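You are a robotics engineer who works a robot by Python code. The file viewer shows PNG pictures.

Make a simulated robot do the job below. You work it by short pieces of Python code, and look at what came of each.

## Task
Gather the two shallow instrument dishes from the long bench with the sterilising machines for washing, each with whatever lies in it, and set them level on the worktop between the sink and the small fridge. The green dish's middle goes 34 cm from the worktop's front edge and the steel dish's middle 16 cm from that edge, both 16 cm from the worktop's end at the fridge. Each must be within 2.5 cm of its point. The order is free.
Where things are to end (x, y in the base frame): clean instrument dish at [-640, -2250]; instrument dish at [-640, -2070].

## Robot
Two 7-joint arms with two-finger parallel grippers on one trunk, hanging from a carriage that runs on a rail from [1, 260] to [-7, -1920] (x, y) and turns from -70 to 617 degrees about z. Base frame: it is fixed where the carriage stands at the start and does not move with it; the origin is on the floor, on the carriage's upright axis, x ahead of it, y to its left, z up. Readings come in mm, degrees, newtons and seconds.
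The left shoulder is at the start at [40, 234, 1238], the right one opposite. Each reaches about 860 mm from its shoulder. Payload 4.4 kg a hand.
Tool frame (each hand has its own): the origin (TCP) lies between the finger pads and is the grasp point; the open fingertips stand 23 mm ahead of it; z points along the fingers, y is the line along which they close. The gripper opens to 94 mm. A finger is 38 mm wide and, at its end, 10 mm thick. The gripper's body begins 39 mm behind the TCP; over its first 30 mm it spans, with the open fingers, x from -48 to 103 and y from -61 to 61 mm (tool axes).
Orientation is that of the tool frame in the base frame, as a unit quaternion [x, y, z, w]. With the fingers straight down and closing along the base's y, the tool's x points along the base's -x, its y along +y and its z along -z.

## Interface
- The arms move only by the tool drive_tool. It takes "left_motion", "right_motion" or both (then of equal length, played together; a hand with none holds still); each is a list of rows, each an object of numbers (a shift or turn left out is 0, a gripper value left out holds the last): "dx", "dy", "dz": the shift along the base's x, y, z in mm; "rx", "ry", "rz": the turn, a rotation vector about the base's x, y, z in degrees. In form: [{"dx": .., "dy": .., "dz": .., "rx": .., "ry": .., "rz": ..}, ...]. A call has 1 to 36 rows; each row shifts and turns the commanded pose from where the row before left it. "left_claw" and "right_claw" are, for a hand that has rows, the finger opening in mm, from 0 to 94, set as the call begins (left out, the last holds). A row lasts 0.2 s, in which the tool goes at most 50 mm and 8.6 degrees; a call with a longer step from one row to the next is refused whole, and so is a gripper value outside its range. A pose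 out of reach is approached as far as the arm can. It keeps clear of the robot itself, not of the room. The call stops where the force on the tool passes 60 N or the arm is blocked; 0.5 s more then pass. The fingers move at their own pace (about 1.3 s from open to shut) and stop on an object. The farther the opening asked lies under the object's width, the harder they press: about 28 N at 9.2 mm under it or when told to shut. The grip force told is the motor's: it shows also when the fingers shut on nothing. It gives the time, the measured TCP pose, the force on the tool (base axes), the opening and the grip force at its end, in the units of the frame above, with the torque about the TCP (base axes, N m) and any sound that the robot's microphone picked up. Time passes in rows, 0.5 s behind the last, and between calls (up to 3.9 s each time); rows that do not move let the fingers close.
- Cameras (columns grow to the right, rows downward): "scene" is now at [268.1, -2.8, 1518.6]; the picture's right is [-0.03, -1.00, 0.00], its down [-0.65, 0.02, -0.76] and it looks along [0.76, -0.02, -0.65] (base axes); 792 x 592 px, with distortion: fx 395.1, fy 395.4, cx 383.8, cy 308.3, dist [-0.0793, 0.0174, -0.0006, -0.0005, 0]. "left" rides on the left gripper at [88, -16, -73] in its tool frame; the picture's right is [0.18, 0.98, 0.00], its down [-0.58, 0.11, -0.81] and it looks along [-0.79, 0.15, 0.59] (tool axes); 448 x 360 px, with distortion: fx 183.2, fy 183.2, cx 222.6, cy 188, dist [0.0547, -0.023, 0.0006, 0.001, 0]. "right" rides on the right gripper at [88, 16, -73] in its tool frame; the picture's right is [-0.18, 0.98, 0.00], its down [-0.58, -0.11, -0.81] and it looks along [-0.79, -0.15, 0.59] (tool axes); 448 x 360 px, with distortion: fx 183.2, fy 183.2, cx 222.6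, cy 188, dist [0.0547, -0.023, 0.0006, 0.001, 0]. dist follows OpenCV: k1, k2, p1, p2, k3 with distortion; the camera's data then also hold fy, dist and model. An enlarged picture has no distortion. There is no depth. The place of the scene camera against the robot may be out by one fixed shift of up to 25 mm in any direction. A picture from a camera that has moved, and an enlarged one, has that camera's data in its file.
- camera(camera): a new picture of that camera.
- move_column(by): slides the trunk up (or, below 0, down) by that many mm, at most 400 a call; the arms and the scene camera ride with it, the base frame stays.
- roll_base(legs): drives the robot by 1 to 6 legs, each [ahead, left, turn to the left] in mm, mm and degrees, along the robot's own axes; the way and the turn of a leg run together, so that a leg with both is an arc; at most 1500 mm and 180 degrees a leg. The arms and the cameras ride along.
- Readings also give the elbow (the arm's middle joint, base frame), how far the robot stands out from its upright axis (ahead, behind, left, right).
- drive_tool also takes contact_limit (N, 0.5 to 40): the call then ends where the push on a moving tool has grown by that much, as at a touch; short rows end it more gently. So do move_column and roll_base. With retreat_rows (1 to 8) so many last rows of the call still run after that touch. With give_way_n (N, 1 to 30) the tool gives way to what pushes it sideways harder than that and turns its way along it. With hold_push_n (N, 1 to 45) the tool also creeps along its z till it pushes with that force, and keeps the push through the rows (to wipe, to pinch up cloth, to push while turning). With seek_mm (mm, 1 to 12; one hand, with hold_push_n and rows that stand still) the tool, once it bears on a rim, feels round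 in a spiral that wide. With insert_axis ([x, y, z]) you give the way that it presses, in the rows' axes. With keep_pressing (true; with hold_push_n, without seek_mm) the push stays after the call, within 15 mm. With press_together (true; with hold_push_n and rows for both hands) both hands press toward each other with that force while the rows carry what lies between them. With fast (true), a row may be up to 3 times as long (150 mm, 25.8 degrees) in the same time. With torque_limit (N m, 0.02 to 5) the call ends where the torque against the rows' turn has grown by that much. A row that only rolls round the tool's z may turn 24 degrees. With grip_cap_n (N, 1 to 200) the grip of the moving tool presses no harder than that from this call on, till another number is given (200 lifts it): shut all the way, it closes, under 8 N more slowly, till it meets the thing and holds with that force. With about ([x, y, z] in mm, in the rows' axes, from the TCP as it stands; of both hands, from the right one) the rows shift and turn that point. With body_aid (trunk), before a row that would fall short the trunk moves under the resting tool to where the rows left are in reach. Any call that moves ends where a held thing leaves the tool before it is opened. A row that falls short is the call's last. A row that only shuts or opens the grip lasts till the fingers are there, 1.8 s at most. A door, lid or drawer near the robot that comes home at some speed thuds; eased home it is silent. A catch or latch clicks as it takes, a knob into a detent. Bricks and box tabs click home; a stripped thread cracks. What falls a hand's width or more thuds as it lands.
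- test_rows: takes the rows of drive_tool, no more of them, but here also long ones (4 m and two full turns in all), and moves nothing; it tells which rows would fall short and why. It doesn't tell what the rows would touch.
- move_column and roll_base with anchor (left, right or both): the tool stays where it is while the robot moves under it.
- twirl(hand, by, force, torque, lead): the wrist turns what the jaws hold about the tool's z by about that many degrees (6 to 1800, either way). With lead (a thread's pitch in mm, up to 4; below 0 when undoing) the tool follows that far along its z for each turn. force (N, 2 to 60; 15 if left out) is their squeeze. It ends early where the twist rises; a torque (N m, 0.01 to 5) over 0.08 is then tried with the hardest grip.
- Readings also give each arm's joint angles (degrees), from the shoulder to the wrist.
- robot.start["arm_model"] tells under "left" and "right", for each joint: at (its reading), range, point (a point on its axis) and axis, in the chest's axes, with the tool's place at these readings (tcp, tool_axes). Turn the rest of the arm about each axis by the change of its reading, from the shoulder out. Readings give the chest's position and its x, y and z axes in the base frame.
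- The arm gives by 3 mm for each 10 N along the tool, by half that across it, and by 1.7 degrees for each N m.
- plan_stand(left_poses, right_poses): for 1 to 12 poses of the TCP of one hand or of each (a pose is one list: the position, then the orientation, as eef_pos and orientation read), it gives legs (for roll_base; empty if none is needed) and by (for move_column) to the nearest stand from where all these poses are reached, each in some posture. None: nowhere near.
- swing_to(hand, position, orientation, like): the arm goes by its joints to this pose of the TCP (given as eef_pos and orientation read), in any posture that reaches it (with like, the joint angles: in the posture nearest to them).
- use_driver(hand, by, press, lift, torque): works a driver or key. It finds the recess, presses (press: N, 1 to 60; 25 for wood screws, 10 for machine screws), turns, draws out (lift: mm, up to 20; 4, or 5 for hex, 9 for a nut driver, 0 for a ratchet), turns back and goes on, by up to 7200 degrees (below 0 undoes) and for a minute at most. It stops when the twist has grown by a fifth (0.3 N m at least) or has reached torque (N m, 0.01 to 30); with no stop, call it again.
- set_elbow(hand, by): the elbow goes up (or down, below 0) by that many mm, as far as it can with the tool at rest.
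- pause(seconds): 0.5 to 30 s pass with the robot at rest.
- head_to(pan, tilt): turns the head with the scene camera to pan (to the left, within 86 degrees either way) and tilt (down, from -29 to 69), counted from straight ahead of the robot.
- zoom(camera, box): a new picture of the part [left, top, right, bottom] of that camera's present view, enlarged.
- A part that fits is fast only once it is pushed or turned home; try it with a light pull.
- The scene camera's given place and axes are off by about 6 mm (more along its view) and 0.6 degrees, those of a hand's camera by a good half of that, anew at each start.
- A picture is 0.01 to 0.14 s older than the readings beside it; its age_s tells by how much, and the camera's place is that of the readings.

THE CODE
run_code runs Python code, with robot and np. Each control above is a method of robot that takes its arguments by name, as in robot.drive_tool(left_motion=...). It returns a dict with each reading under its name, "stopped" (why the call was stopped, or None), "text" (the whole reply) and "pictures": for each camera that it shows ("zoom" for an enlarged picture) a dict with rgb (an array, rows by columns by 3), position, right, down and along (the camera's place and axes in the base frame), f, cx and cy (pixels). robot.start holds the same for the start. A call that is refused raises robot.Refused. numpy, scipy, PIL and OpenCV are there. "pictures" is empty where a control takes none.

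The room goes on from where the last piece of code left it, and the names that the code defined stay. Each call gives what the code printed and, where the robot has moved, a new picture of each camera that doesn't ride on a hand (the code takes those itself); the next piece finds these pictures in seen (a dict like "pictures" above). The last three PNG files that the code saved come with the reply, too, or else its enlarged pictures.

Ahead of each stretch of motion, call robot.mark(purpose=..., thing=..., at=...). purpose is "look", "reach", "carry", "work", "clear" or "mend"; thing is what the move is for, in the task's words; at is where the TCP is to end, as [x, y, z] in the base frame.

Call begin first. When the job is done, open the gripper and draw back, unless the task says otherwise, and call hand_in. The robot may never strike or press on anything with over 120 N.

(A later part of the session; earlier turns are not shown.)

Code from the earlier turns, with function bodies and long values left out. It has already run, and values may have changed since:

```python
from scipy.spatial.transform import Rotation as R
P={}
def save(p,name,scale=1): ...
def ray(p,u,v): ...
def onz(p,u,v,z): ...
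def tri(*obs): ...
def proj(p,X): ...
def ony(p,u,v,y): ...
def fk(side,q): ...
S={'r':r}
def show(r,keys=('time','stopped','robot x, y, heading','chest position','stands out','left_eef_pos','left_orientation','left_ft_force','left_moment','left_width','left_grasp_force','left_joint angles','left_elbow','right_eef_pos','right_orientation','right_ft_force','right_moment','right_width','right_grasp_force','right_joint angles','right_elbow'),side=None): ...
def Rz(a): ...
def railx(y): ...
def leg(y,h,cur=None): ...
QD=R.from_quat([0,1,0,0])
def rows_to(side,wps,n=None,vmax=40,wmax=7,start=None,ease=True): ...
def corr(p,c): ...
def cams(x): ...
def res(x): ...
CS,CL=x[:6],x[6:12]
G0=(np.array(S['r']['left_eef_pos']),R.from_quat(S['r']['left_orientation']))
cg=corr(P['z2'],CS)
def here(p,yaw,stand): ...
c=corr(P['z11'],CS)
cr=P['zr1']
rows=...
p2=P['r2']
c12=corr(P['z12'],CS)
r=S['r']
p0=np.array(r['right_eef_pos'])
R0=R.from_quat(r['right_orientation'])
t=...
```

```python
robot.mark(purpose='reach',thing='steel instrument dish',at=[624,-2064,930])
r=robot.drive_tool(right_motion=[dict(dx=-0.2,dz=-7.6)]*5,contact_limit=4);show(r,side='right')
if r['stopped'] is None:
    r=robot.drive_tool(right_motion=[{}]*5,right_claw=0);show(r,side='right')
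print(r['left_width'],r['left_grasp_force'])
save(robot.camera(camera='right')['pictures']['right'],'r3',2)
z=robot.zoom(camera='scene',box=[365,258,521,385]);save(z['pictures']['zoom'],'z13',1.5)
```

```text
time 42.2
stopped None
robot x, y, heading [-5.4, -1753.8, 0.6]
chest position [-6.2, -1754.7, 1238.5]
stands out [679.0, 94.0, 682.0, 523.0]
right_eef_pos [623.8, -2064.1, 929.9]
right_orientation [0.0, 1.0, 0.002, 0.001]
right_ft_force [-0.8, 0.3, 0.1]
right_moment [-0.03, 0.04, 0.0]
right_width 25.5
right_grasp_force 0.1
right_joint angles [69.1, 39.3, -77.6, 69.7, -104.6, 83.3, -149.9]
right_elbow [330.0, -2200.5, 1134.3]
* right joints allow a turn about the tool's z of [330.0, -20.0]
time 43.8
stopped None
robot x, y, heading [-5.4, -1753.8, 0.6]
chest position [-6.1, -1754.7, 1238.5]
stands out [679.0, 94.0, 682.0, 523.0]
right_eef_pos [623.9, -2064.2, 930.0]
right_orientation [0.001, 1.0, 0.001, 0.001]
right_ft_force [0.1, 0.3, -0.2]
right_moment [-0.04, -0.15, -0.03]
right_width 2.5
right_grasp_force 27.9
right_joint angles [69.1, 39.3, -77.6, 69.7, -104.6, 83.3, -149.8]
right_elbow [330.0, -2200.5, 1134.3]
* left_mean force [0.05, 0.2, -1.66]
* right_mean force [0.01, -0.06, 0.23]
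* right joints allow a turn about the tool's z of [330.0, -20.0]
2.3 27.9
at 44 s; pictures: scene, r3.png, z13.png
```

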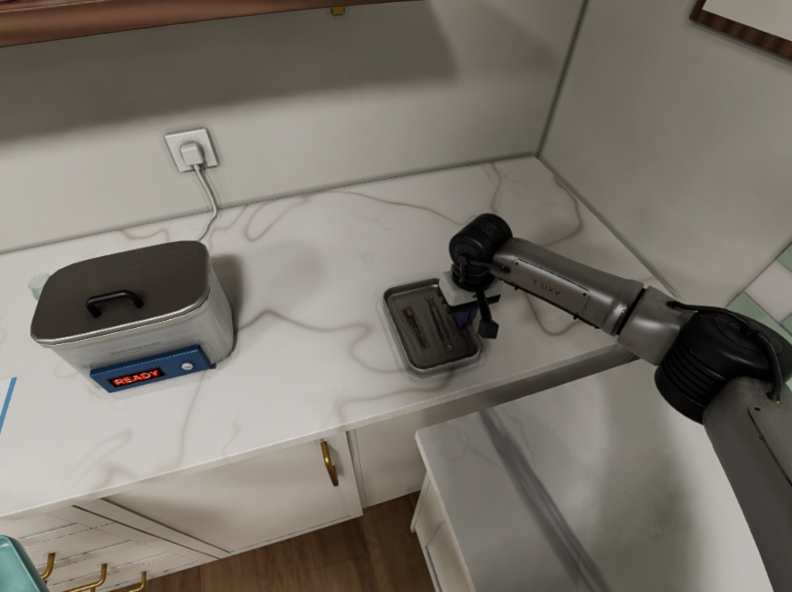

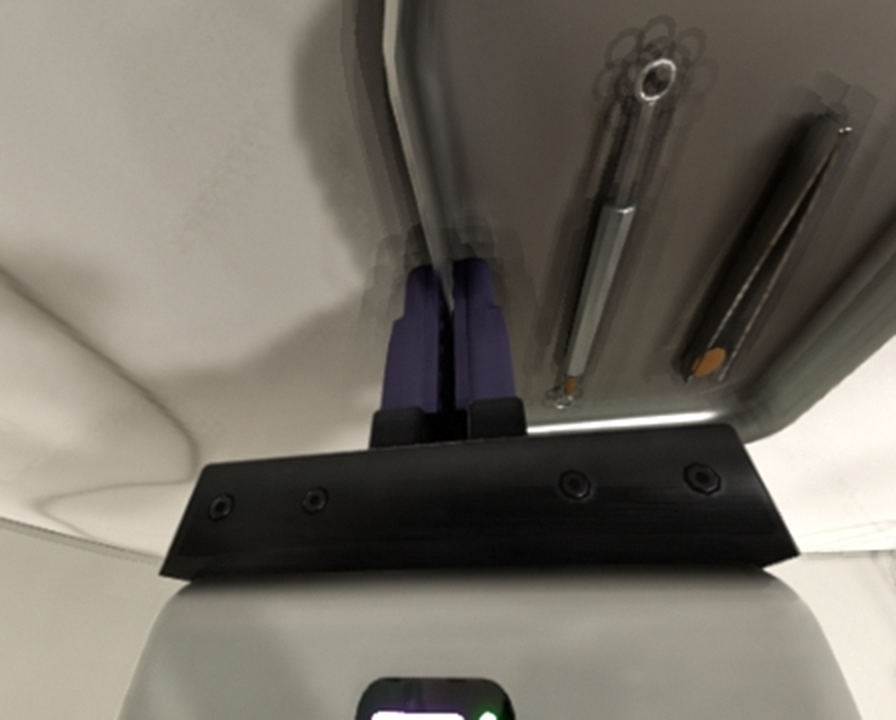

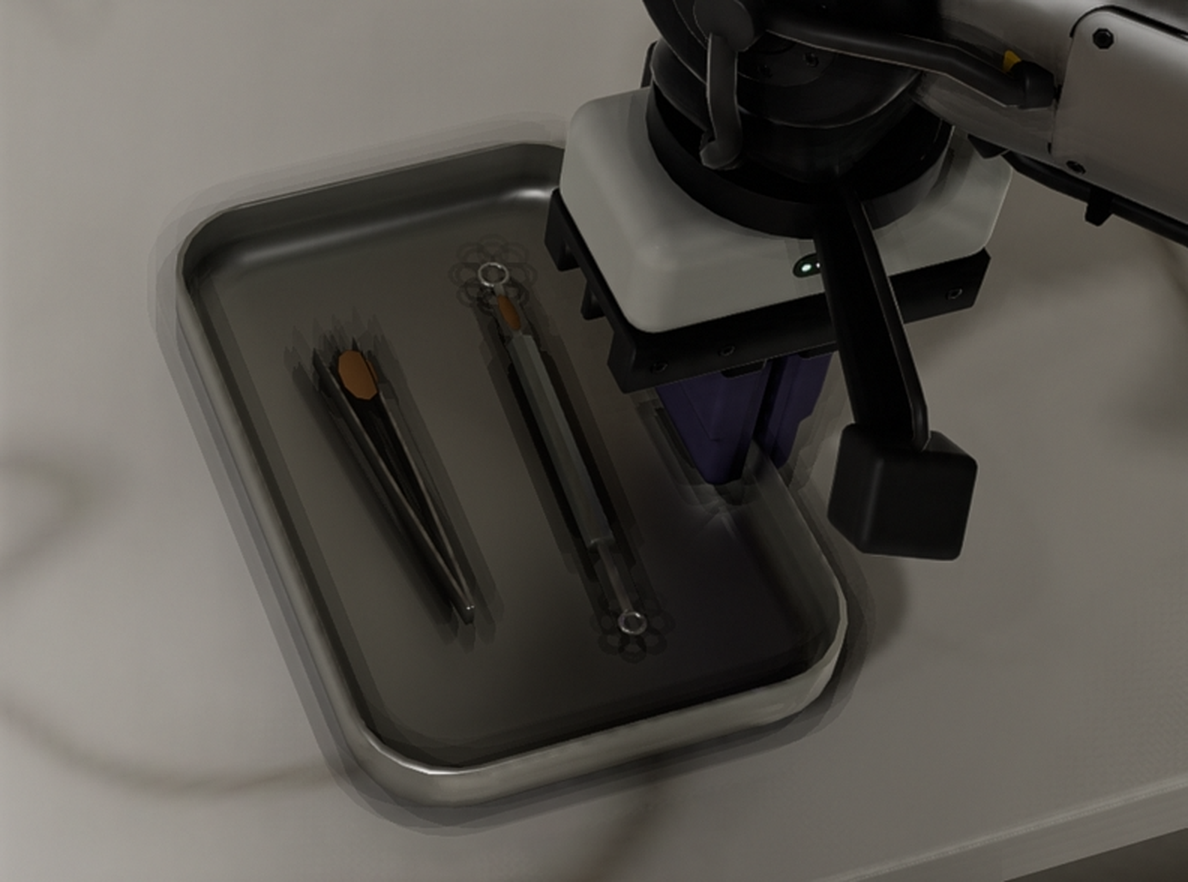

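```python
G1=(np.array(S['r']['right_eef_pos']),R.from_quat(S['r']['right_orientation']))
robot.mark(purpose='carry',thing='steel instrument dish',at=[624,-2064,960])
rows=[dict(dz=2),dict(dz=4),dict(dz=7),dict(dz=8),dict(dz=6),dict(dz=3)]
r=robot.drive_tool(right_motion=rows,right_claw=0);show(r,side='right');print(r['left_width'],r['left_grasp_force'])
save(robot.camera(camera='right')['pictures']['right'],'r4',2)
z=robot.zoom(camera='scene',box=[365,258,521,385]);save(z['pictures']['zoom'],'z14',1.5)
```

```text
time 45.5
stopped None
robot x, y, heading [-5.4, -1753.8, 0.6]
chest position [-6.1, -1754.6, 1238.5]
stands out [680.0, 94.0, 682.0, 527.0]
right_eef_pos [625.0, -2063.8, 959.3]
right_orientation [0.0, 1.0, 0.0, 0.0]
right_ft_force [0.7, -0.3, -1.7]
right_moment [-0.08, 0.03, 0.02]
right_width 2.5
right_grasp_force 28.4
right_joint angles [71.5, 40.0, -77.1, 71.6, -103.7, 86.3, -148.9]
right_elbow [331.0, -2203.1, 1149.7]
* right joints allow a turn about the tool's z of [340.0, -20.0]
2.3 27.8
at 45 s; pictures: scene, r4.png, z14.png
```

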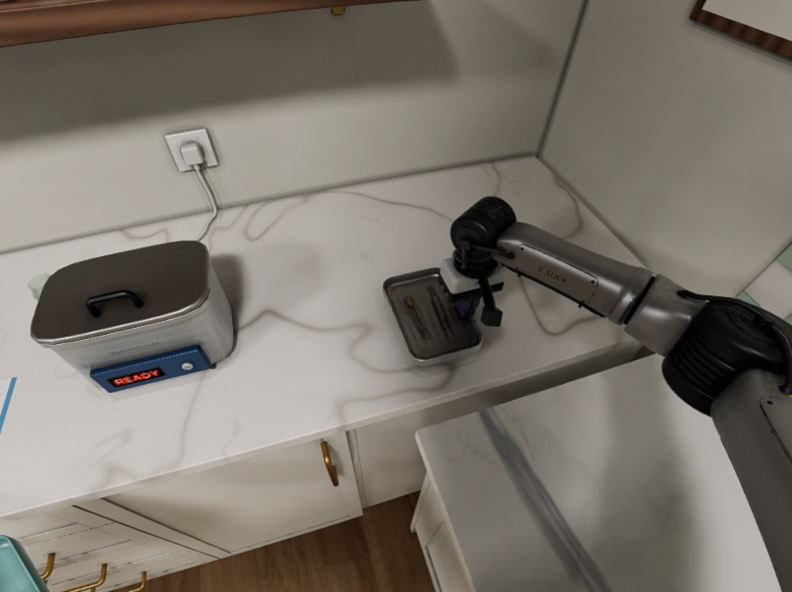

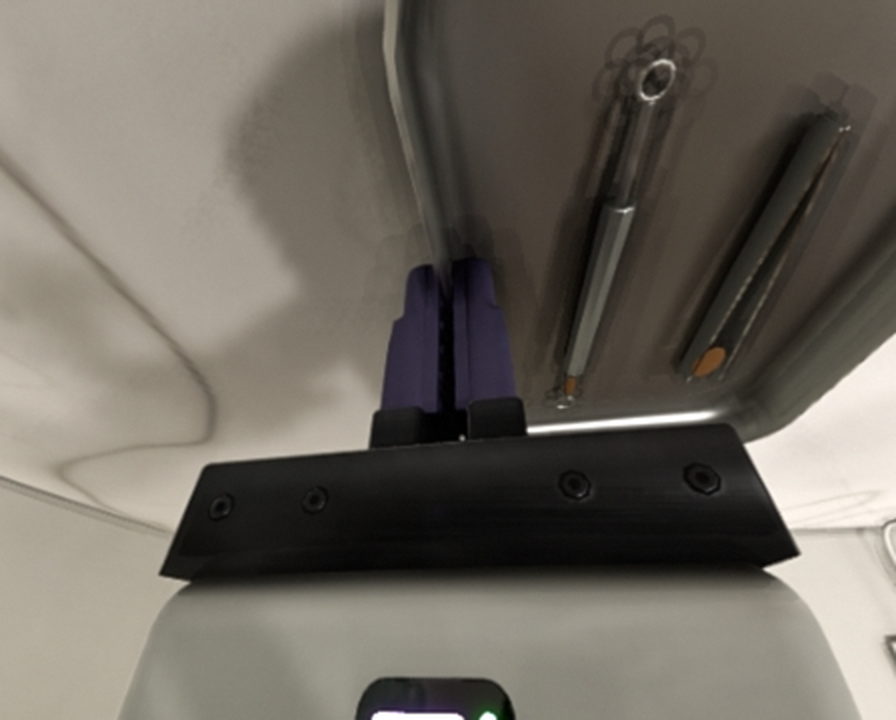

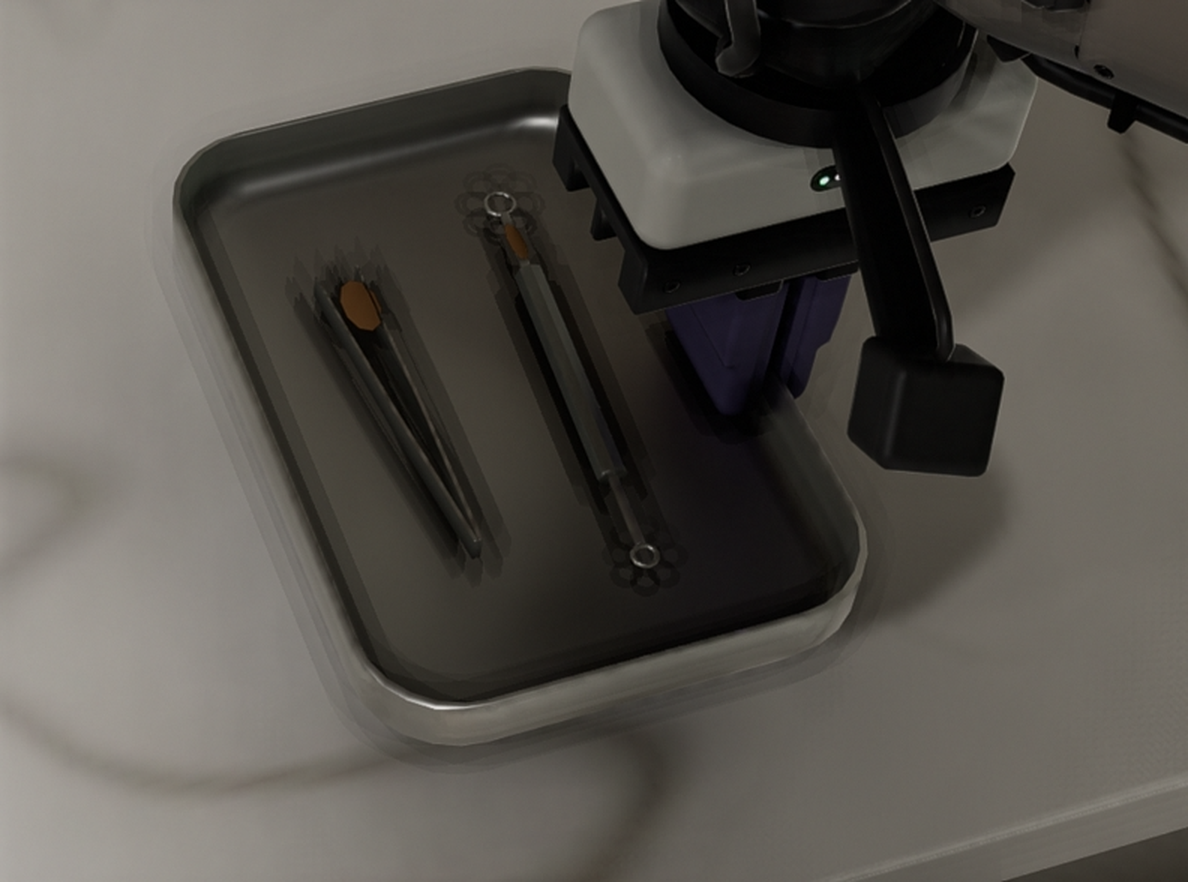

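```python
print('soap',tri((corr(P['s1'],CS),619,150),(corr(P['s2'],CS),402,157)),'tap',tri((corr(P['s1'],CS),715,172),(corr(P['s2'],CS),480,166)))
print('soap on wall',[ony(corr(P['s2'],CS),u,v,-2410) for u,v in [(393,117),(413,117),(393,163)]])
rows=rows_to('right',[([550,-2020,1012],Rz(-8)*QD),([378,-1915,1035],Rz(-30)*QD)],vmax=32)
t=robot.test_rows(right_motion=rows)['text'];print(len(rows),t)
if 'every row' in t:
    robot.mark(purpose='carry',thing='steel instrument dish',at=[378,-1915,1035])
    r=robot.drive_tool(right_motion=rows,right_claw=0);show(r)
```

```text
soap (array([  215.5, -2025.7,  1327. ]), [6.4, 6.4]) tap (array([ -222. , -2517.4,  1225.4]), [1.3, 1.3])
soap on wall [array([  275.9, -2410. ,  1479.6]), array([  170.3, -2410. ,  1480.5]), array([  273. , -2410. ,  1244.5])]
12 every row is in reach
time 48.3
stopped None
robot x, y, heading [-5.4, -1753.8, 0.6]
chest position [-6.4, -1754.9, 1237.7]
stands out [432.0, 94.0, 682.0, 552.0]
left_eef_pos [277.0, -1356.9, 1021.2]
left_orientation [-0.306, 0.952, 0.002, 0.002]
left_ft_force [0.2, -0.6, -2.0]
left_moment [0.06, 0.08, 0.0]
left_width 2.3
left_grasp_force 28.2
left_joint angles [51.6, 94.2, -65.3, 140.3, 80.8, -79.4, 82.6]
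left_elbow [36.0, -1145.7, 1246.0]
right_eef_pos [376.8, -1914.0, 1035.2]
right_orientation [0.258, 0.966, -0.001, -0.003]
right_ft_force [0.0, -0.2, -0.8]
right_moment [-0.07, 0.04, -0.01]
right_width 2.5
right_grasp_force 28.2
right_joint angles [71.2, 45.3, -76.1, 130.5, -99.5, 98.8, -66.6]
right_elbow [310.3, -2230.1, 1152.2]
* right joints allow a turn about the tool's z of [240.0, -100.0]
at 48 s; pictures: scene
```

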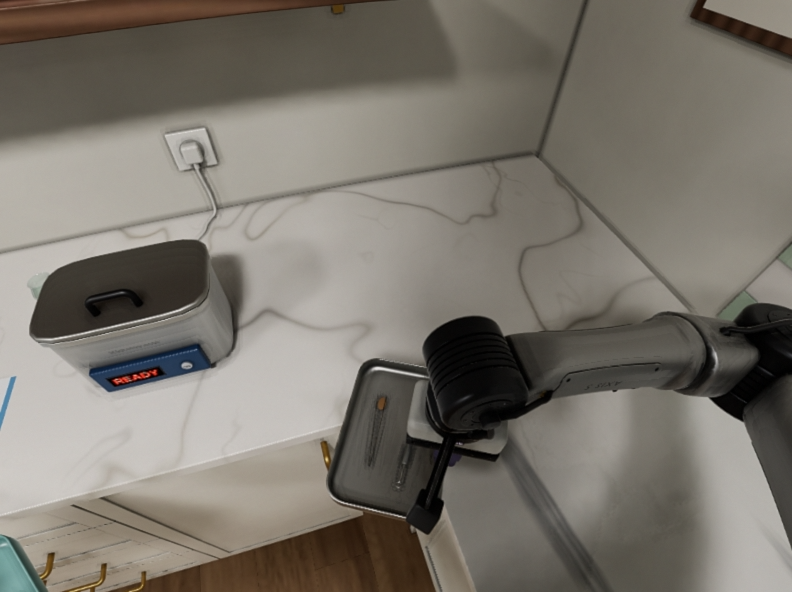

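```python
robot.mark(purpose='look',thing='way to the worktop between the sink and the small fridge',at=[277,-1357,1021])
r=robot.head_to(pan=76,tilt=38);S['r']=r
```

```text
at 50 s; pictures: scene
```

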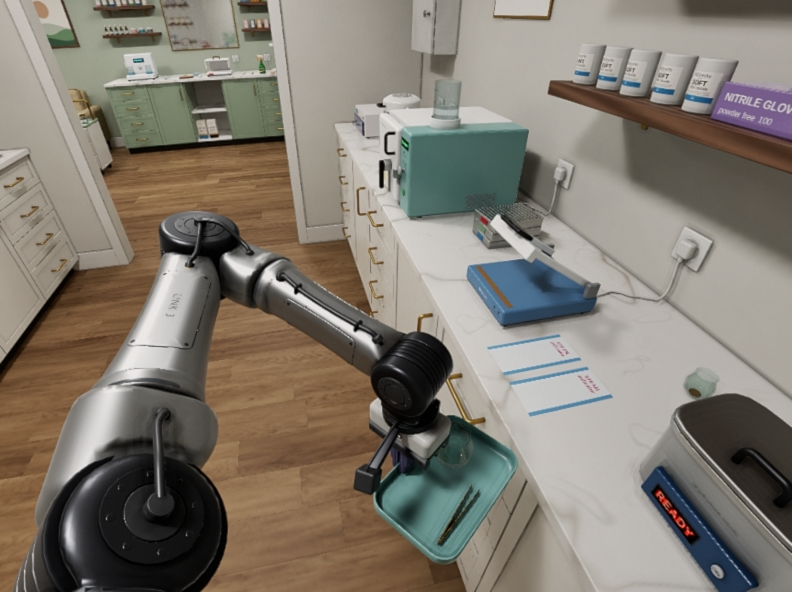

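```python
L=leg(-1700,143);print(L)
robot.mark(purpose='carry',thing='green instrument dish',at=[-633,-2314,950])
r=robot.roll_base(legs=[L]);show(r)
save(robot.camera(camera='left')['pictures']['left'],'l12',2)
save(robot.camera(camera='right')['pictures']['right'],'r5',2)
```

```text
[66.76555753070554, 23.046727629216456, 142.4]
time 56.6
stopped None
robot x, y, heading [-10.8, -1700.5, 143.3]
chest position [-6.6, -1701.5, 1238.5]
stands out [431.0, 94.0, 682.0, 552.0]
left_eef_pos [-473.6, -1848.5, 1018.7]
left_orientation [1.0, -0.014, -0.003, 0.001]
left_ft_force [-0.1, -0.6, -1.6]
left_moment [-0.08, -0.01, 0.0]
left_width 2.3
left_grasp_force 28.1
left_joint angles [51.6, 94.2, -65.3, 140.3, 80.8, -79.4, 82.6]
left_elbow [-410.8, -2161.3, 1245.9]
right_eef_pos [-216.3, -1344.4, 1034.2]
right_orientation [0.833, -0.553, -0.002, 0.001]
right_ft_force [0.8, 0.0, -2.0]
right_moment [0.0, -0.09, -0.02]
right_width 2.5
right_grasp_force 27.3
right_joint angles [71.1, 45.4, -76.1, 130.8, -100.0, 98.6, -66.5]
right_elbow [27.4, -1131.6, 1154.3]
at 57 s; pictures: scene, l12.png, r5.png
```

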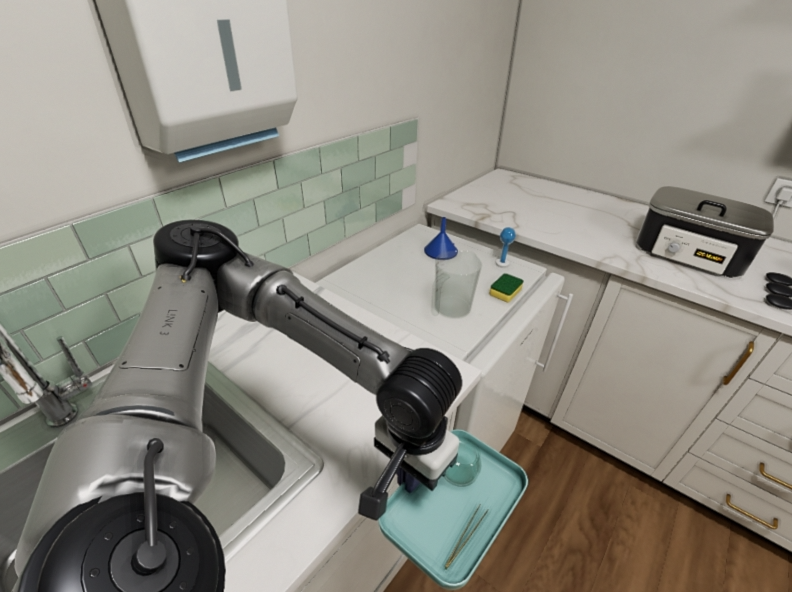

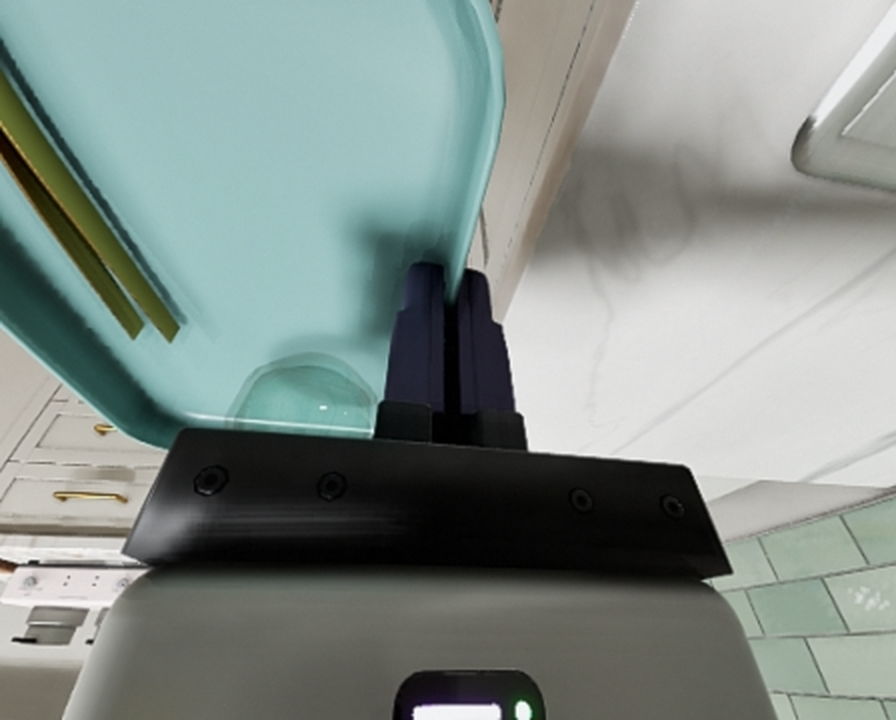

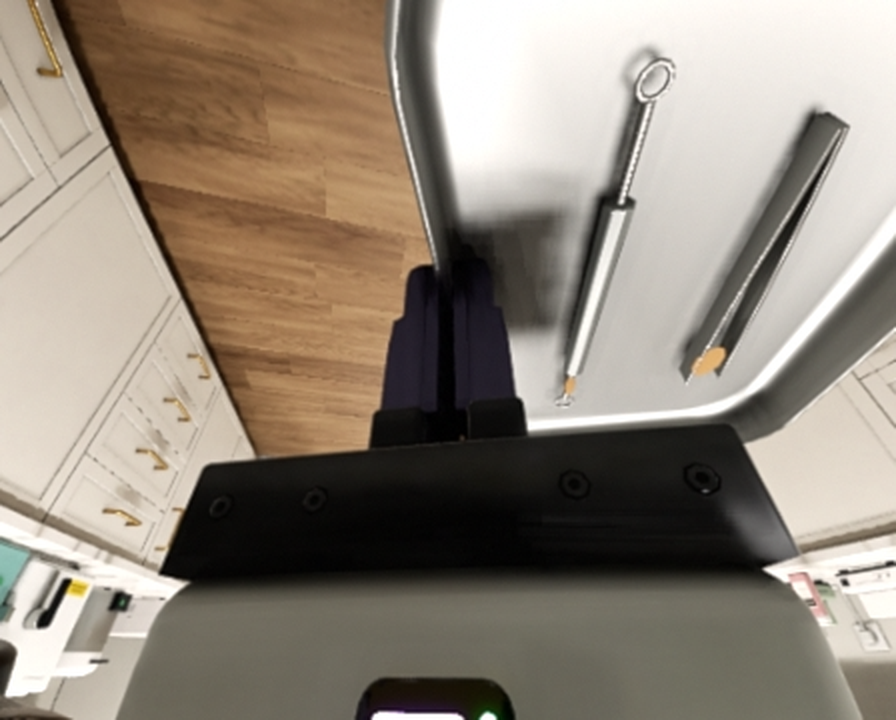

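```python
P['s7']=seen['scene'];c=corr(P['s7'],CS);cl=corr(P['l12'],CL)
print('sink corner',tri((c,321,468),(cl,794/2,158/2)),tri((c,321,468),(cl,794/2,158/2),(cg,158,319)))
print('corner',tri((c,481,372),(cg,513,359)))
for zz in (890,900,910,920,930):
    print(zz,'scene corner',onz(c,481,372,zz),'front',onz(c,288,591,zz),onz(c,362,511,zz),'end',onz(c,316,284,zz),'| hand front',onz(cl,635/2,5/2,zz),onz(cl,510/2,308/2,zz),'end',onz(cl,720/2,477/2,zz),onz(cl,890/2,487/2,zz))
c2=corr(P['z2c'],CS)
print('tap base',tri((c,62,416),(c2,116,549)),'lever',tri((c,58,338),(c2,162,467)))
print('disp bottom front',tri((c,160,126),(c2,368,278)),tri((c,297,98),(c2,555,278)),'towel',tri((c,179,162),(c2,368,325)))
z=robot.zoom(camera='scene',box=[250,300,520,592]);save(z['pictures']['zoom'],'z15',1.3)
```

```text
sink corner (array([ -414.9, -1940.2,   980.9]), [4.0, 4.0]) (array([ -444.2, -1985.1,   909.7]), [12.1, 18.1, 15.2])
corner (array([ -811.5, -1877.4,   902.1]), [4.3, 4.3])
890 scene corner [ -817.  -1881.3   890. ] front [ -281.2 -1883.8   890. ] [ -430.9 -1880.6   890. ] end [ -821.3 -2403.9   890. ] | hand front [ -407.1 -1916.2   890. ] [ -567.1 -1914.4   890. ] end [ -854.  -2314.8   890. ] [ -854.7 -2604.    890. ]
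900 scene corner [ -807.6 -1878.    900. ] front [ -280.4 -1880.4   900. ] [ -427.7 -1877.3   900. ] end [ -811.8 -2392.2   900. ] | hand front [ -405.9 -1912.3   900. ] [ -558.  -1910.6   900. ] end [ -830.6 -2291.1   900. ] [ -831.3 -2566.    900. ]
910 scene corner [ -798.3 -1874.7   910. ] front [ -279.6 -1877.1   910. ] [ -424.5 -1874.    910. ] end [ -802.4 -2380.6   910. ] | hand front [ -404.8 -1908.4   910. ] [ -548.9 -1906.8   910. ] end [ -807.3 -2267.4   910. ] [ -808.  -2527.9   910. ]
920 scene corner [ -788.9 -1871.4   920. ] front [ -278.8 -1873.7   920. ] [ -421.3 -1870.7   920. ] end [ -793.  -2368.9   920. ] | hand front [ -403.6 -1904.5   920. ] [ -539.8 -1903.    920. ] end [ -784.  -2243.8   920. ] [ -784.6 -2489.9   920. ]
930 scene corner [ -779.5 -1868.1   930. ] front [ -277.9 -1870.4   930. ] [ -418.1 -1867.4   930. ] end [ -783.5 -2357.3   930. ] | hand front [ -402.5 -1900.6   930. ] [ -530.7 -1899.2   930. ] end [ -760.7 -2220.1   930. ] [ -761.2 -2451.9   930. ]
tap base (array([ -189.5, -2414.8,   917.7]), [9.4, 9.4]) lever (array([ -255.4, -2436.7,  1057.5]), [10.1, 10.1])
disp bottom front (array([ -567.5, -2493.4,  1351. ]), [5.1, 5.1]) (array([ -835.6, -2413.7,  1364. ]), [1.2, 1.2]) towel (array([ -578.8, -2482.4,  1280.6]), [4.1, 4.1])
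at 57 s; pictures: z15.png
```

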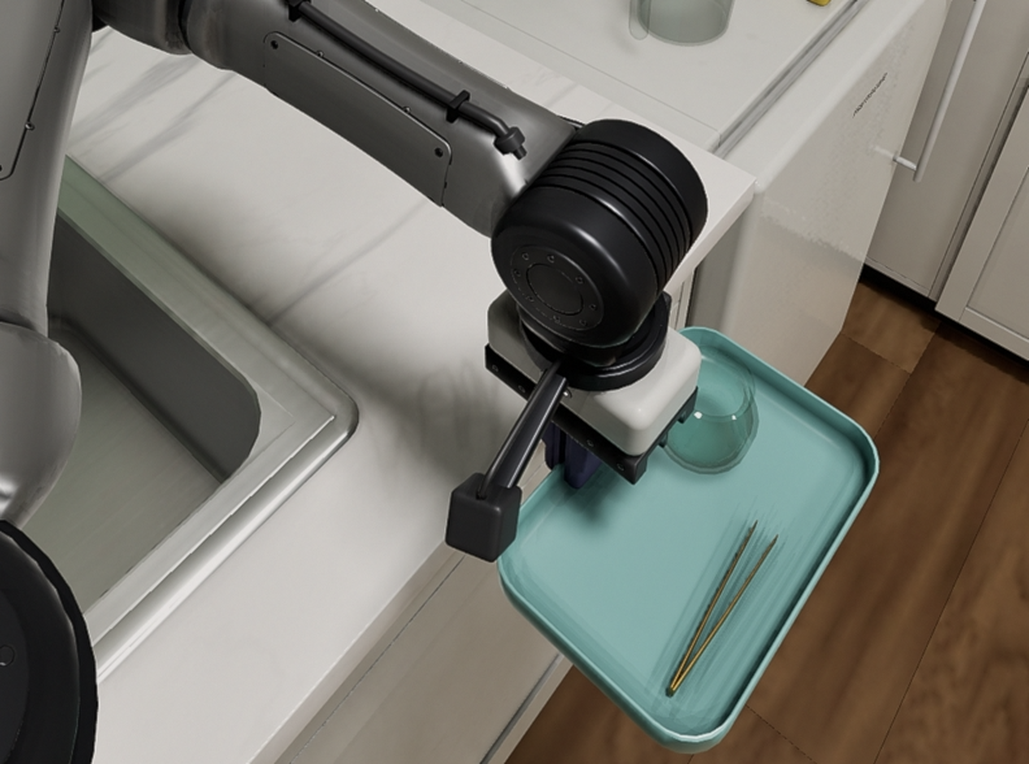

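```python
r=S['r'];p0=np.array(r['left_eef_pos']);R0=R.from_quat(r['left_orientation'])
pts0={'tipA':[828.3,93.4,911.5],'tipB':[826.8,82.4,912],'hinge':[735.2,85.4,912.5]}
pix={'tipA':(754,523),'tipB':(776,538),'hinge':(673,690)}
for k in pts0:
    X=p0+R0.apply(G0[1].inv().apply(np.array(pts0[k])-G0[0]))
    u,v=np.array(pix[k])/1.3
    print(k,X,'raw',onz(P['z15'],u,v,X[2])-X,'corr',onz(corr(P['z15'],CS),u,v,X[2])-X)
print('raw front',[onz(P['s7'],u,v,913) for u,v in [(481,372),(288,591),(362,511),(316,284)]])
print('raw hand',[onz(P['l12'],u/2,v/2,913) for u,v in [(635,5),(510,308),(720,477),(890,487),(794,158)]])
print('corr hand',[onz(cl,u/2,v/2,913) for u,v in [(635,5),(510,308),(720,477),(890,487),(794,158)]])
print('sink corner raw scene',onz(P['s7'],321,468,913))
print('s6 corner',[onz(q,416,431,913) for q in (P['s6'],corr(P['s6'],CS))],onz(P['r1'],424/2,302/2,913))
print(P['s7']['position'],r['chest position'],r['chest axes'])
```

```text
tipA [ -498.9 -1755.2  1000.2] raw [10.2 22.5  0. ] corr [ 0.1 25.5  0. ]
tipB [ -497.1 -1744.2  1000.7] raw [ 8.3 24.   0. ] corr [-1.8 26.9  0. ]
hinge [ -405.6 -1749.2  1001.2] raw [ 8.7 24.4  0. ] corr [-1.9 27.4  0. ]
raw front [array([ -784.7, -1876.9,   913. ]), array([ -267. , -1880.4,   913. ]), array([ -412.2, -1876.9,   913. ]), array([ -788.6, -2381.6,   913. ])]
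raw hand [array([ -403.6, -1904.1,   913. ]), array([ -546. , -1903.9,   913. ]), array([ -793.4, -2258.4,   913. ]), array([ -789.1, -2509.3,   913. ]), array([ -438.9, -2002.8,   913. ])]
corr hand [array([ -404.4, -1907.2,   913. ]), array([ -546.2, -1905.6,   913. ]), array([ -800.3, -2260.3,   913. ]), array([ -800.9, -2516.5,   913. ]), array([ -440.7, -2005.4,   913. ])]
sink corner raw scene [ -422.4 -1977.6   913. ]
s6 corner [array([  440.4, -1896.1,   913. ]), array([  442. , -1906.2,   913. ])] [  447.  -1904.8   913. ]
[ -220.6 -1676.5  1522.7] [-6.6, -1701.5, 1238.5] [[-0.8024, 0.5968, -0.0002], [-0.5968, -0.8024, 0.0], [-0.0002, 0.0001, 1.0]]
at 57 s; pictures: none, as the robot has not moved
```

```python
Q180=Rz(180)*QD
rows=rows_to('left',[([-590,-1960,1015],Q180),([-652,-2130,1000],Q180),([-633.3,-2311,963],Q180)],vmax=32)
t=robot.test_rows(left_motion=rows+[dict(dz=-30)])['text'];print(len(rows),t)
if 'every row' in t:
    robot.mark(purpose='carry',thing='green instrument dish',at=[-633,-2311,940])
    r=robot.drive_tool(left_motion=rows,left_claw=0);show(r)
    save(robot.camera(camera='left')['pictures']['left'],'l13',2)
```

```text
19 every row is in reach
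time 60.7
stopped None
robot x, y, heading [-10.7, -1700.5, 143.2]
chest position [-6.4, -1702.1, 1239.1]
stands out [431.0, 94.0, 918.0, 553.0]
left_eef_pos [-633.7, -2310.2, 965.2]
left_orientation [1.0, 0.0, 0.0, 0.001]
left_ft_force [-0.1, 0.2, -1.9]
left_moment [-0.13, -0.02, 0.01]
left_width 2.3
left_grasp_force 28.4
left_joint angles [52.8, 103.1, -95.9, 56.9, 123.0, -61.0, -18.6]
left_elbow [-365.9, -2188.9, 1272.6]
right_eef_pos [-216.0, -1344.0, 1034.3]
right_orientation [0.833, -0.553, -0.002, 0.001]
right_ft_force [-0.1, 0.2, -1.0]
right_moment [0.04, -0.08, 0.02]
right_width 2.5
right_grasp_force 28.7
right_joint angles [70.9, 45.4, -76.2, 130.7, -100.4, 98.4, -66.6]
right_elbow [30.6, -1130.1, 1156.0]
* left joints allow a turn about the tool's z of [150.0, -200.0]
at 61 s; pictures: scene, l13.png
```

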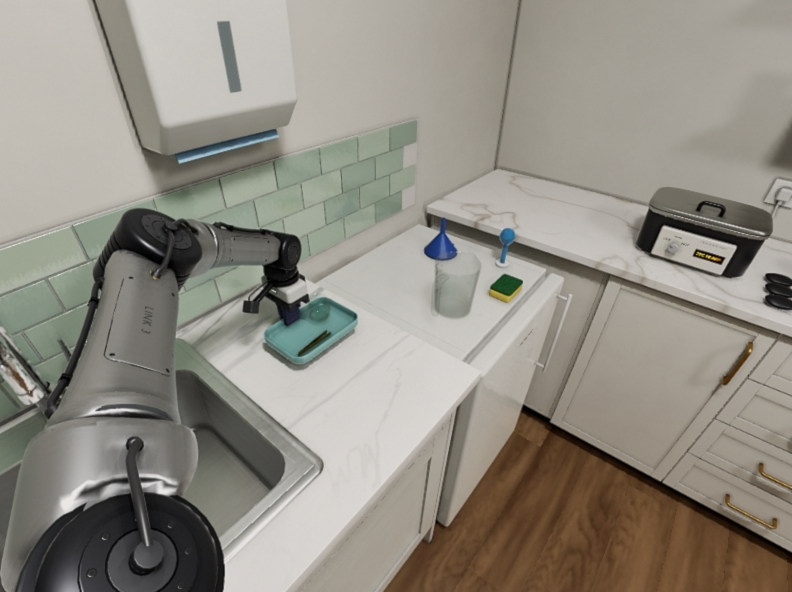

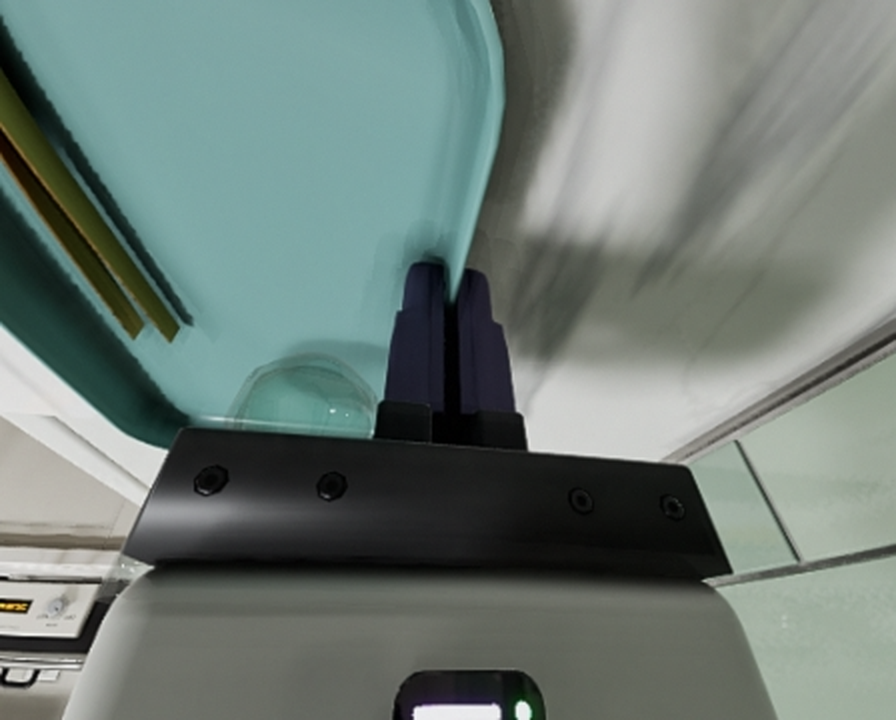

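```python
robot.mark(purpose='carry',thing='green instrument dish',at=[-633,-2311,940])
rows=[dict(dz=-4.5)]*4+[dict(dz=-2)]*12
r=robot.drive_tool(left_motion=rows,left_claw=0,contact_limit=2.5);show(r,side='left')
save(robot.camera(camera='left')['pictures']['left'],'l14',2)
z=robot.zoom(camera='scene',box=[235,265,395,385]);save(z['pictures']['zoom'],'z16',1.5)
```

```text
time 63.2
stopped stopped in row 10 (left hand): the force on the tool changed by as much as was asked; the commanded pose now lies on the row's line, as far along as the tool got
robot x, y, heading [-10.7, -1700.5, 143.2]
chest position [-6.5, -1702.2, 1239.0]
stands out [431.0, 94.0, 919.0, 552.0]
left_eef_pos [-634.0, -2309.7, 938.5]
left_orientation [1.0, 0.001, -0.003, 0.0]
left_ft_force [0.4, -0.3, 0.5]
left_moment [0.01, 0.18, 0.02]
left_width 2.3
left_grasp_force 28.5
left_joint angles [53.1, 100.4, -100.7, 54.7, 127.2, -57.6, -20.8]
left_elbow [-371.7, -2186.7, 1258.7]
* left joints allow a turn about the tool's z of [150.0, -200.0]
* stopped in row 10 (left hand) the force on the tool changed by as much as was asked; the commanded pose now lies on the row's line, as far along as the tool got
at 63 s; pictures: scene, l14.png, z16.png
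```

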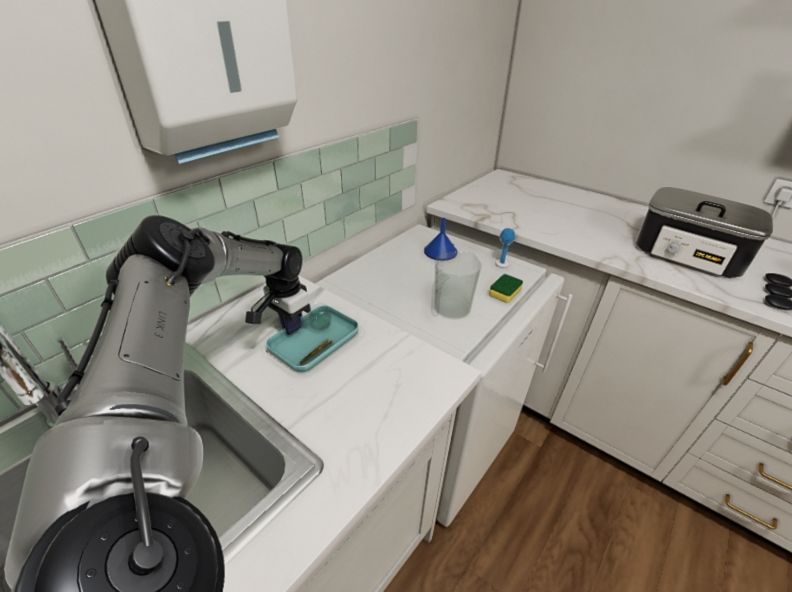

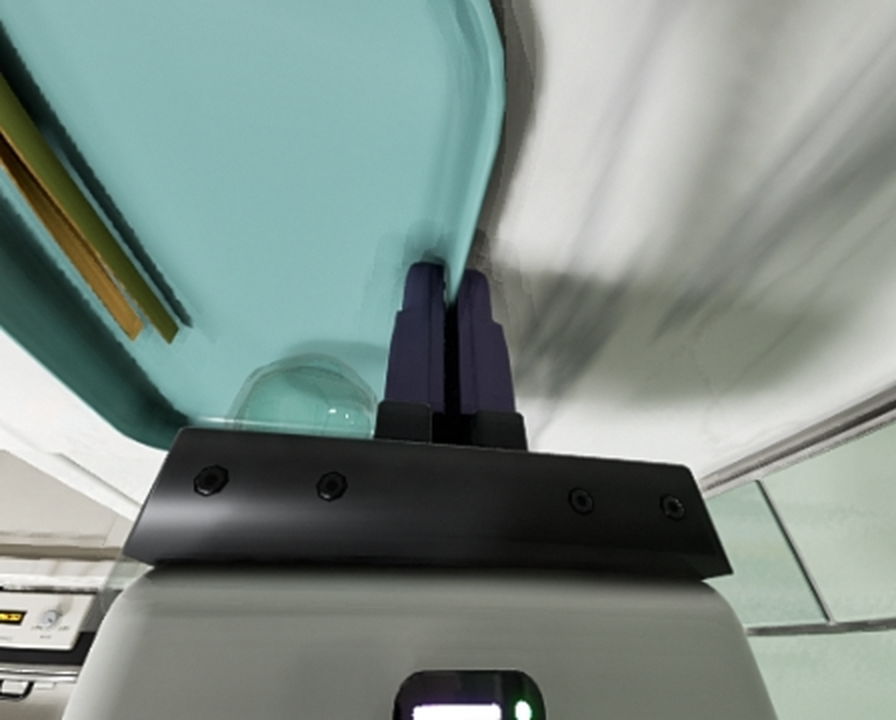

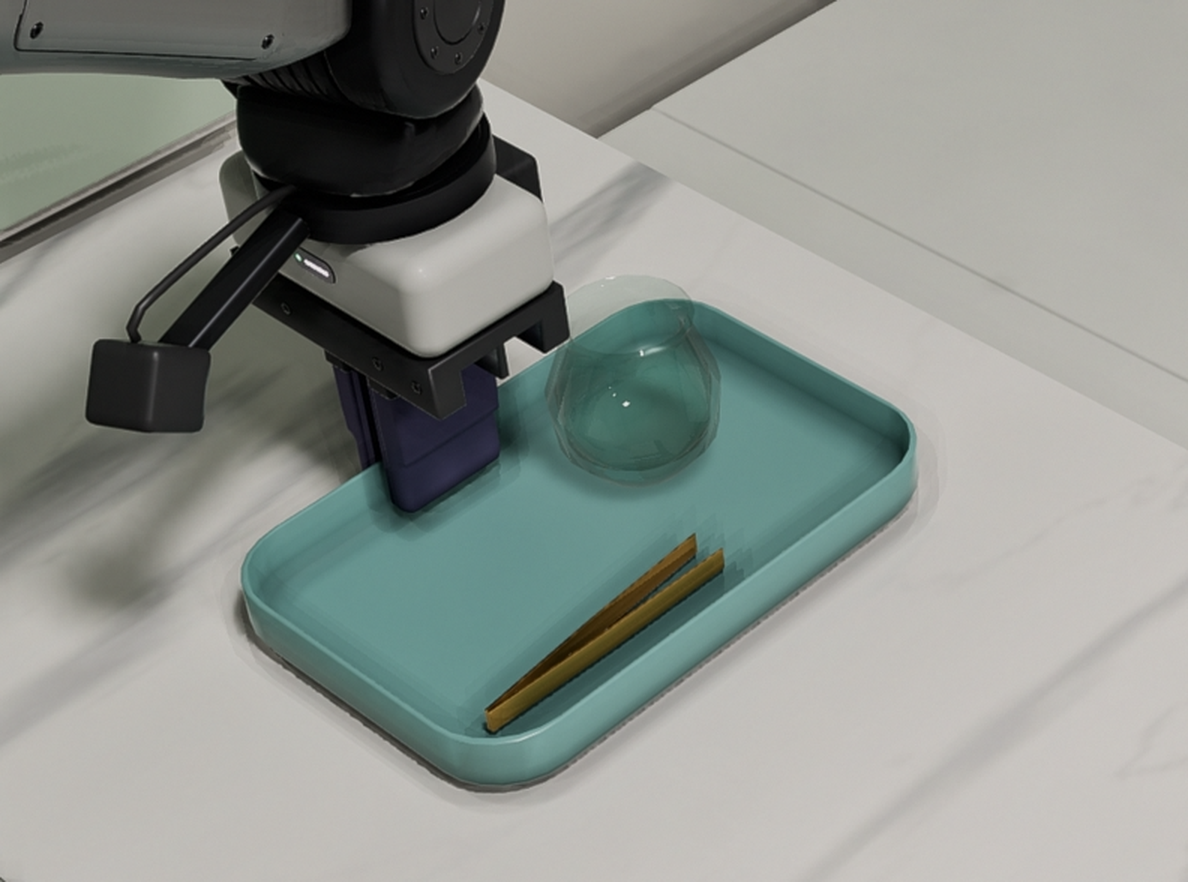

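```python
P['s8']=seen['scene']
for dz in (0,8):
    q=P['z16'];rim=[onz(q,u/1.5,v/1.5,934+dz) for u,v in [(300,515),(630,310),(560,726),(890,472),(270,614),(430,724),(740,318),(880,397)]]
    print(rim)
    cy=np.mean([p[1] for p in rim[:4]]);cx=np.mean([p[0] for p in rim[4:]])
    fe=[onz(P['s8'],u,v,909+dz) for u,v in [(481,372),(362,511),(288,591)]];ee=[onz(q,u/1.5,v/1.5,909+dz) for u,v in [(600,141),(1180,444)]]
    print('centre',cx,cy,'front',fe,'end',ee,'->',np.mean([p[1] for p in fe[:2]])-cy,cx-np.mean([p[0] for p in ee]))
print('by hand',np.array(S['r']['left_eef_pos'])+[-6.7,63.3,0])
```

```text
[array([ -572.5, -2283.2,   934. ]), array([ -707.8, -2280. ,   934. ]), array([ -562.7, -2154.6,   934. ]), array([ -702.3, -2156.4,   934. ]), array([ -539.2, -2254.9,   934. ]), array([ -539.8, -2183.7,   934. ]), array([ -728.1, -2248.3,   934. ]), array([ -727.3, -2183.9,   934. ])]
centre -633.606310533499 -2218.5438878793116 front [array([ -790.9, -1878.6,   909. ]), array([ -414.4, -1878.9,   909. ]), array([ -267.7, -1882.4,   909. ])] end [array([ -793.2, -2390.7,   909. ]), array([ -793.7, -2112.2,   909. ])] -> 339.8014271103914 159.8222774970285
[array([ -567.7, -2274.9,   942. ]), array([ -701.2, -2271.8,   942. ]), array([ -558. , -2148.1,   942. ]), array([ -695.8, -2149.9,   942. ]), array([ -534.9, -2247.1,   942. ]), array([ -535.5, -2176.8,   942. ]), array([ -721.2, -2240.6,   942. ]), array([ -720.5, -2177. ,   942. ])]
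centre -628.0175918523962 -2211.20770536403 front [array([ -783.5, -1876. ,   917. ]), array([ -411.9, -1876.2,   917. ]), array([ -267.1, -1879.7,   917. ])] end [array([ -785.7, -2381.4,   917. ]), array([ -786.2, -2106.5,   917. ])] -> 335.09221584819556 157.97407844972463
by hand [ -640.7 -2246.4   938.5]
at 63 s; pictures: none, as the robot has not moved
```

```python
p0=np.array(S['r']['left_eef_pos']);R0=R.from_quat(S['r']['left_orientation'])
up=[{},{},{},dict(dz=6),dict(dz=16),dict(dz=22),dict(dz=22,dy=3)]
rest=rows_to('left',[([-650,-2140,1050],Q180),([-590,-1930,1072],Q180),([-468,-1660,1090],Rz(170)*QD)],start=(p0+[0,3,66],R0),vmax=44)
rows=up+rest
t=robot.test_rows(left_motion=rows)['text'];print(len(rows),t)
if 'every row' in t:
    robot.mark(purpose='clear',thing='green instrument dish',at=[-468,-1660,1090])
    r=robot.drive_tool(left_motion=rows,left_claw=22);show(r)
    z=robot.zoom(camera='scene',box=[235,265,395,385]);save(z['pictures']['zoom'],'z17',1.5)
def onx(p,u,v,x):
    o,d=ray(p,u,v); return o+d*(x-o[0])/d[0]
for q,b,tip,top in [(P['z2c'],(116,549),(144,457),(143,348)),(P['z1b'],(422,303),(495,203),(525,78))]:
    B=ony(q,*b,-2430);print(B,onx(q,*tip,B[0]),onx(q,*top,B[0]))
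```

```text
25 every row is in reach
time 69.1
stopped None
robot x, y, heading [-10.7, -1700.5, 143.2]
chest position [-6.5, -1702.2, 1239.6]
stands out [444.0, 94.0, 606.0, 552.0]
left_eef_pos [-466.5, -1661.7, 1089.5]
left_orientation [0.996, -0.088, 0.003, 0.001]
left_ft_force [0.4, -0.2, 0.6]
left_moment [0.0, -0.01, 0.03]
left_width 21.9
left_grasp_force 0.1
left_joint angles [69.3, 56.3, -63.2, 130.1, 87.6, -104.4, 97.5]
left_elbow [-532.1, -1969.0, 1172.3]
right_eef_pos [-216.2, -1344.3, 1034.3]
right_orientation [0.833, -0.553, -0.002, 0.001]
right_ft_force [-1.1, -0.2, -0.7]
right_moment [0.06, -0.09, 0.0]
right_width 2.5
right_grasp_force 28.3
right_joint angles [70.8, 45.4, -76.3, 130.7, -100.4, 98.4, -66.6]
right_elbow [30.6, -1130.1, 1156.0]
* left joints allow a turn about the tool's z of [270.0, -70.0]
[ -191.7 -2430.    897.9] [ -191.7 -2247.9  1098.3] [ -191.7 -2375.9  1245.6]
[ -195.6 -2430.    903.2] [ -195.6 -2243.   1104.9] [ -195.6 -2379.2  1250.1]
at 69 s; pictures: scene, z17.png
```

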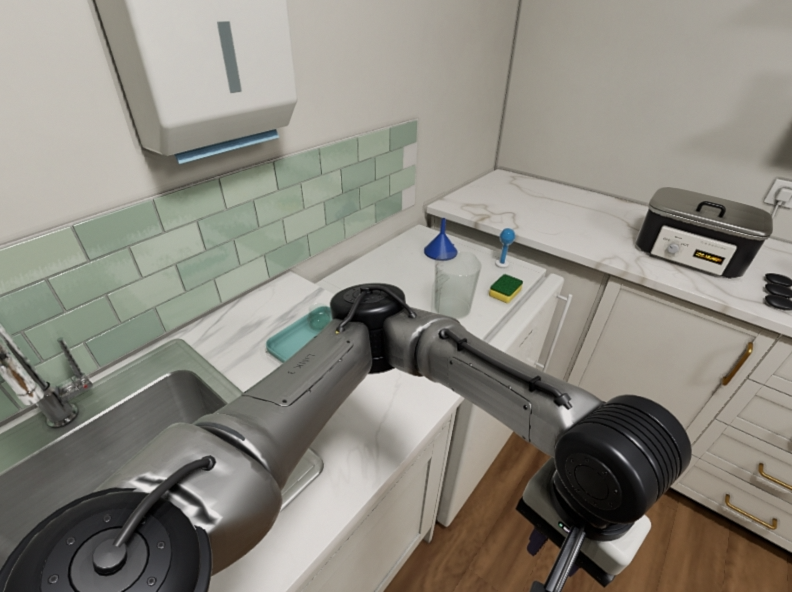

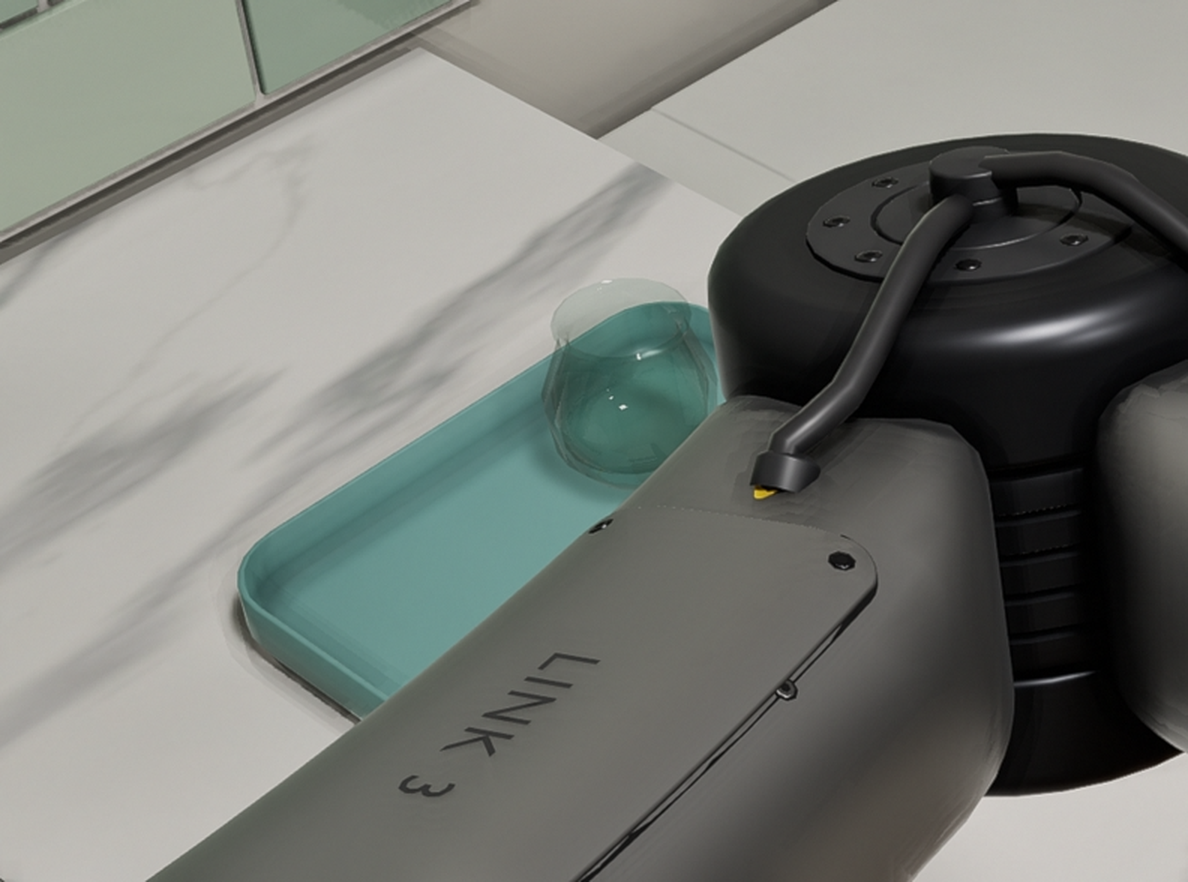

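```python
L1=leg(-1515,180);L2=leg(-1580,255,cur=(railx(-1515),-1515,180));print(L1,L2)
robot.mark(purpose='carry',thing='steel instrument dish',at=[-640,-2005,940])
r=robot.roll_base(legs=[L1,L2]);show(r)
r=robot.head_to(pan=-38,tilt=42);S['r']=r
save(robot.camera(camera='right')['pictures']['right'],'r6',2)
```

```text
[54.564865260543215, -180.7442819141095, 36.80000000000001] [42.7458586303005, 55.28621687481757, 75.0]
time 74.8
stopped None
robot x, y, heading [-4.8, -1578.6, -104.5]
chest position [-6.8, -1579.1, 1240.8]
stands out [444.0, 94.0, 606.0, 553.0]
left_eef_pos [128.1, -2022.2, 1089.6]
left_orientation [0.631, 0.776, 0.003, -0.003]
left_ft_force [-0.1, -0.3, 0.5]
left_moment [0.0, -0.01, 0.01]
left_width 21.9
left_grasp_force 0.0
left_joint angles [69.3, 56.3, -63.1, 130.1, 87.7, -104.4, 97.5]
left_elbow [439.3, -1969.1, 1176.1]
right_eef_pos [-259.6, -1906.8, 1035.0]
right_orientation [0.925, 0.381, 0.0, 0.002]
right_ft_force [0.2, 0.1, -2.7]
right_moment [0.08, 0.07, 0.03]
right_width 2.5
right_grasp_force 28.0
right_joint angles [70.8, 45.4, -76.3, 130.7, -100.5, 98.4, -66.6]
right_elbow [-547.5, -1757.4, 1154.9]
at 77 s; pictures: scene, r6.png
```

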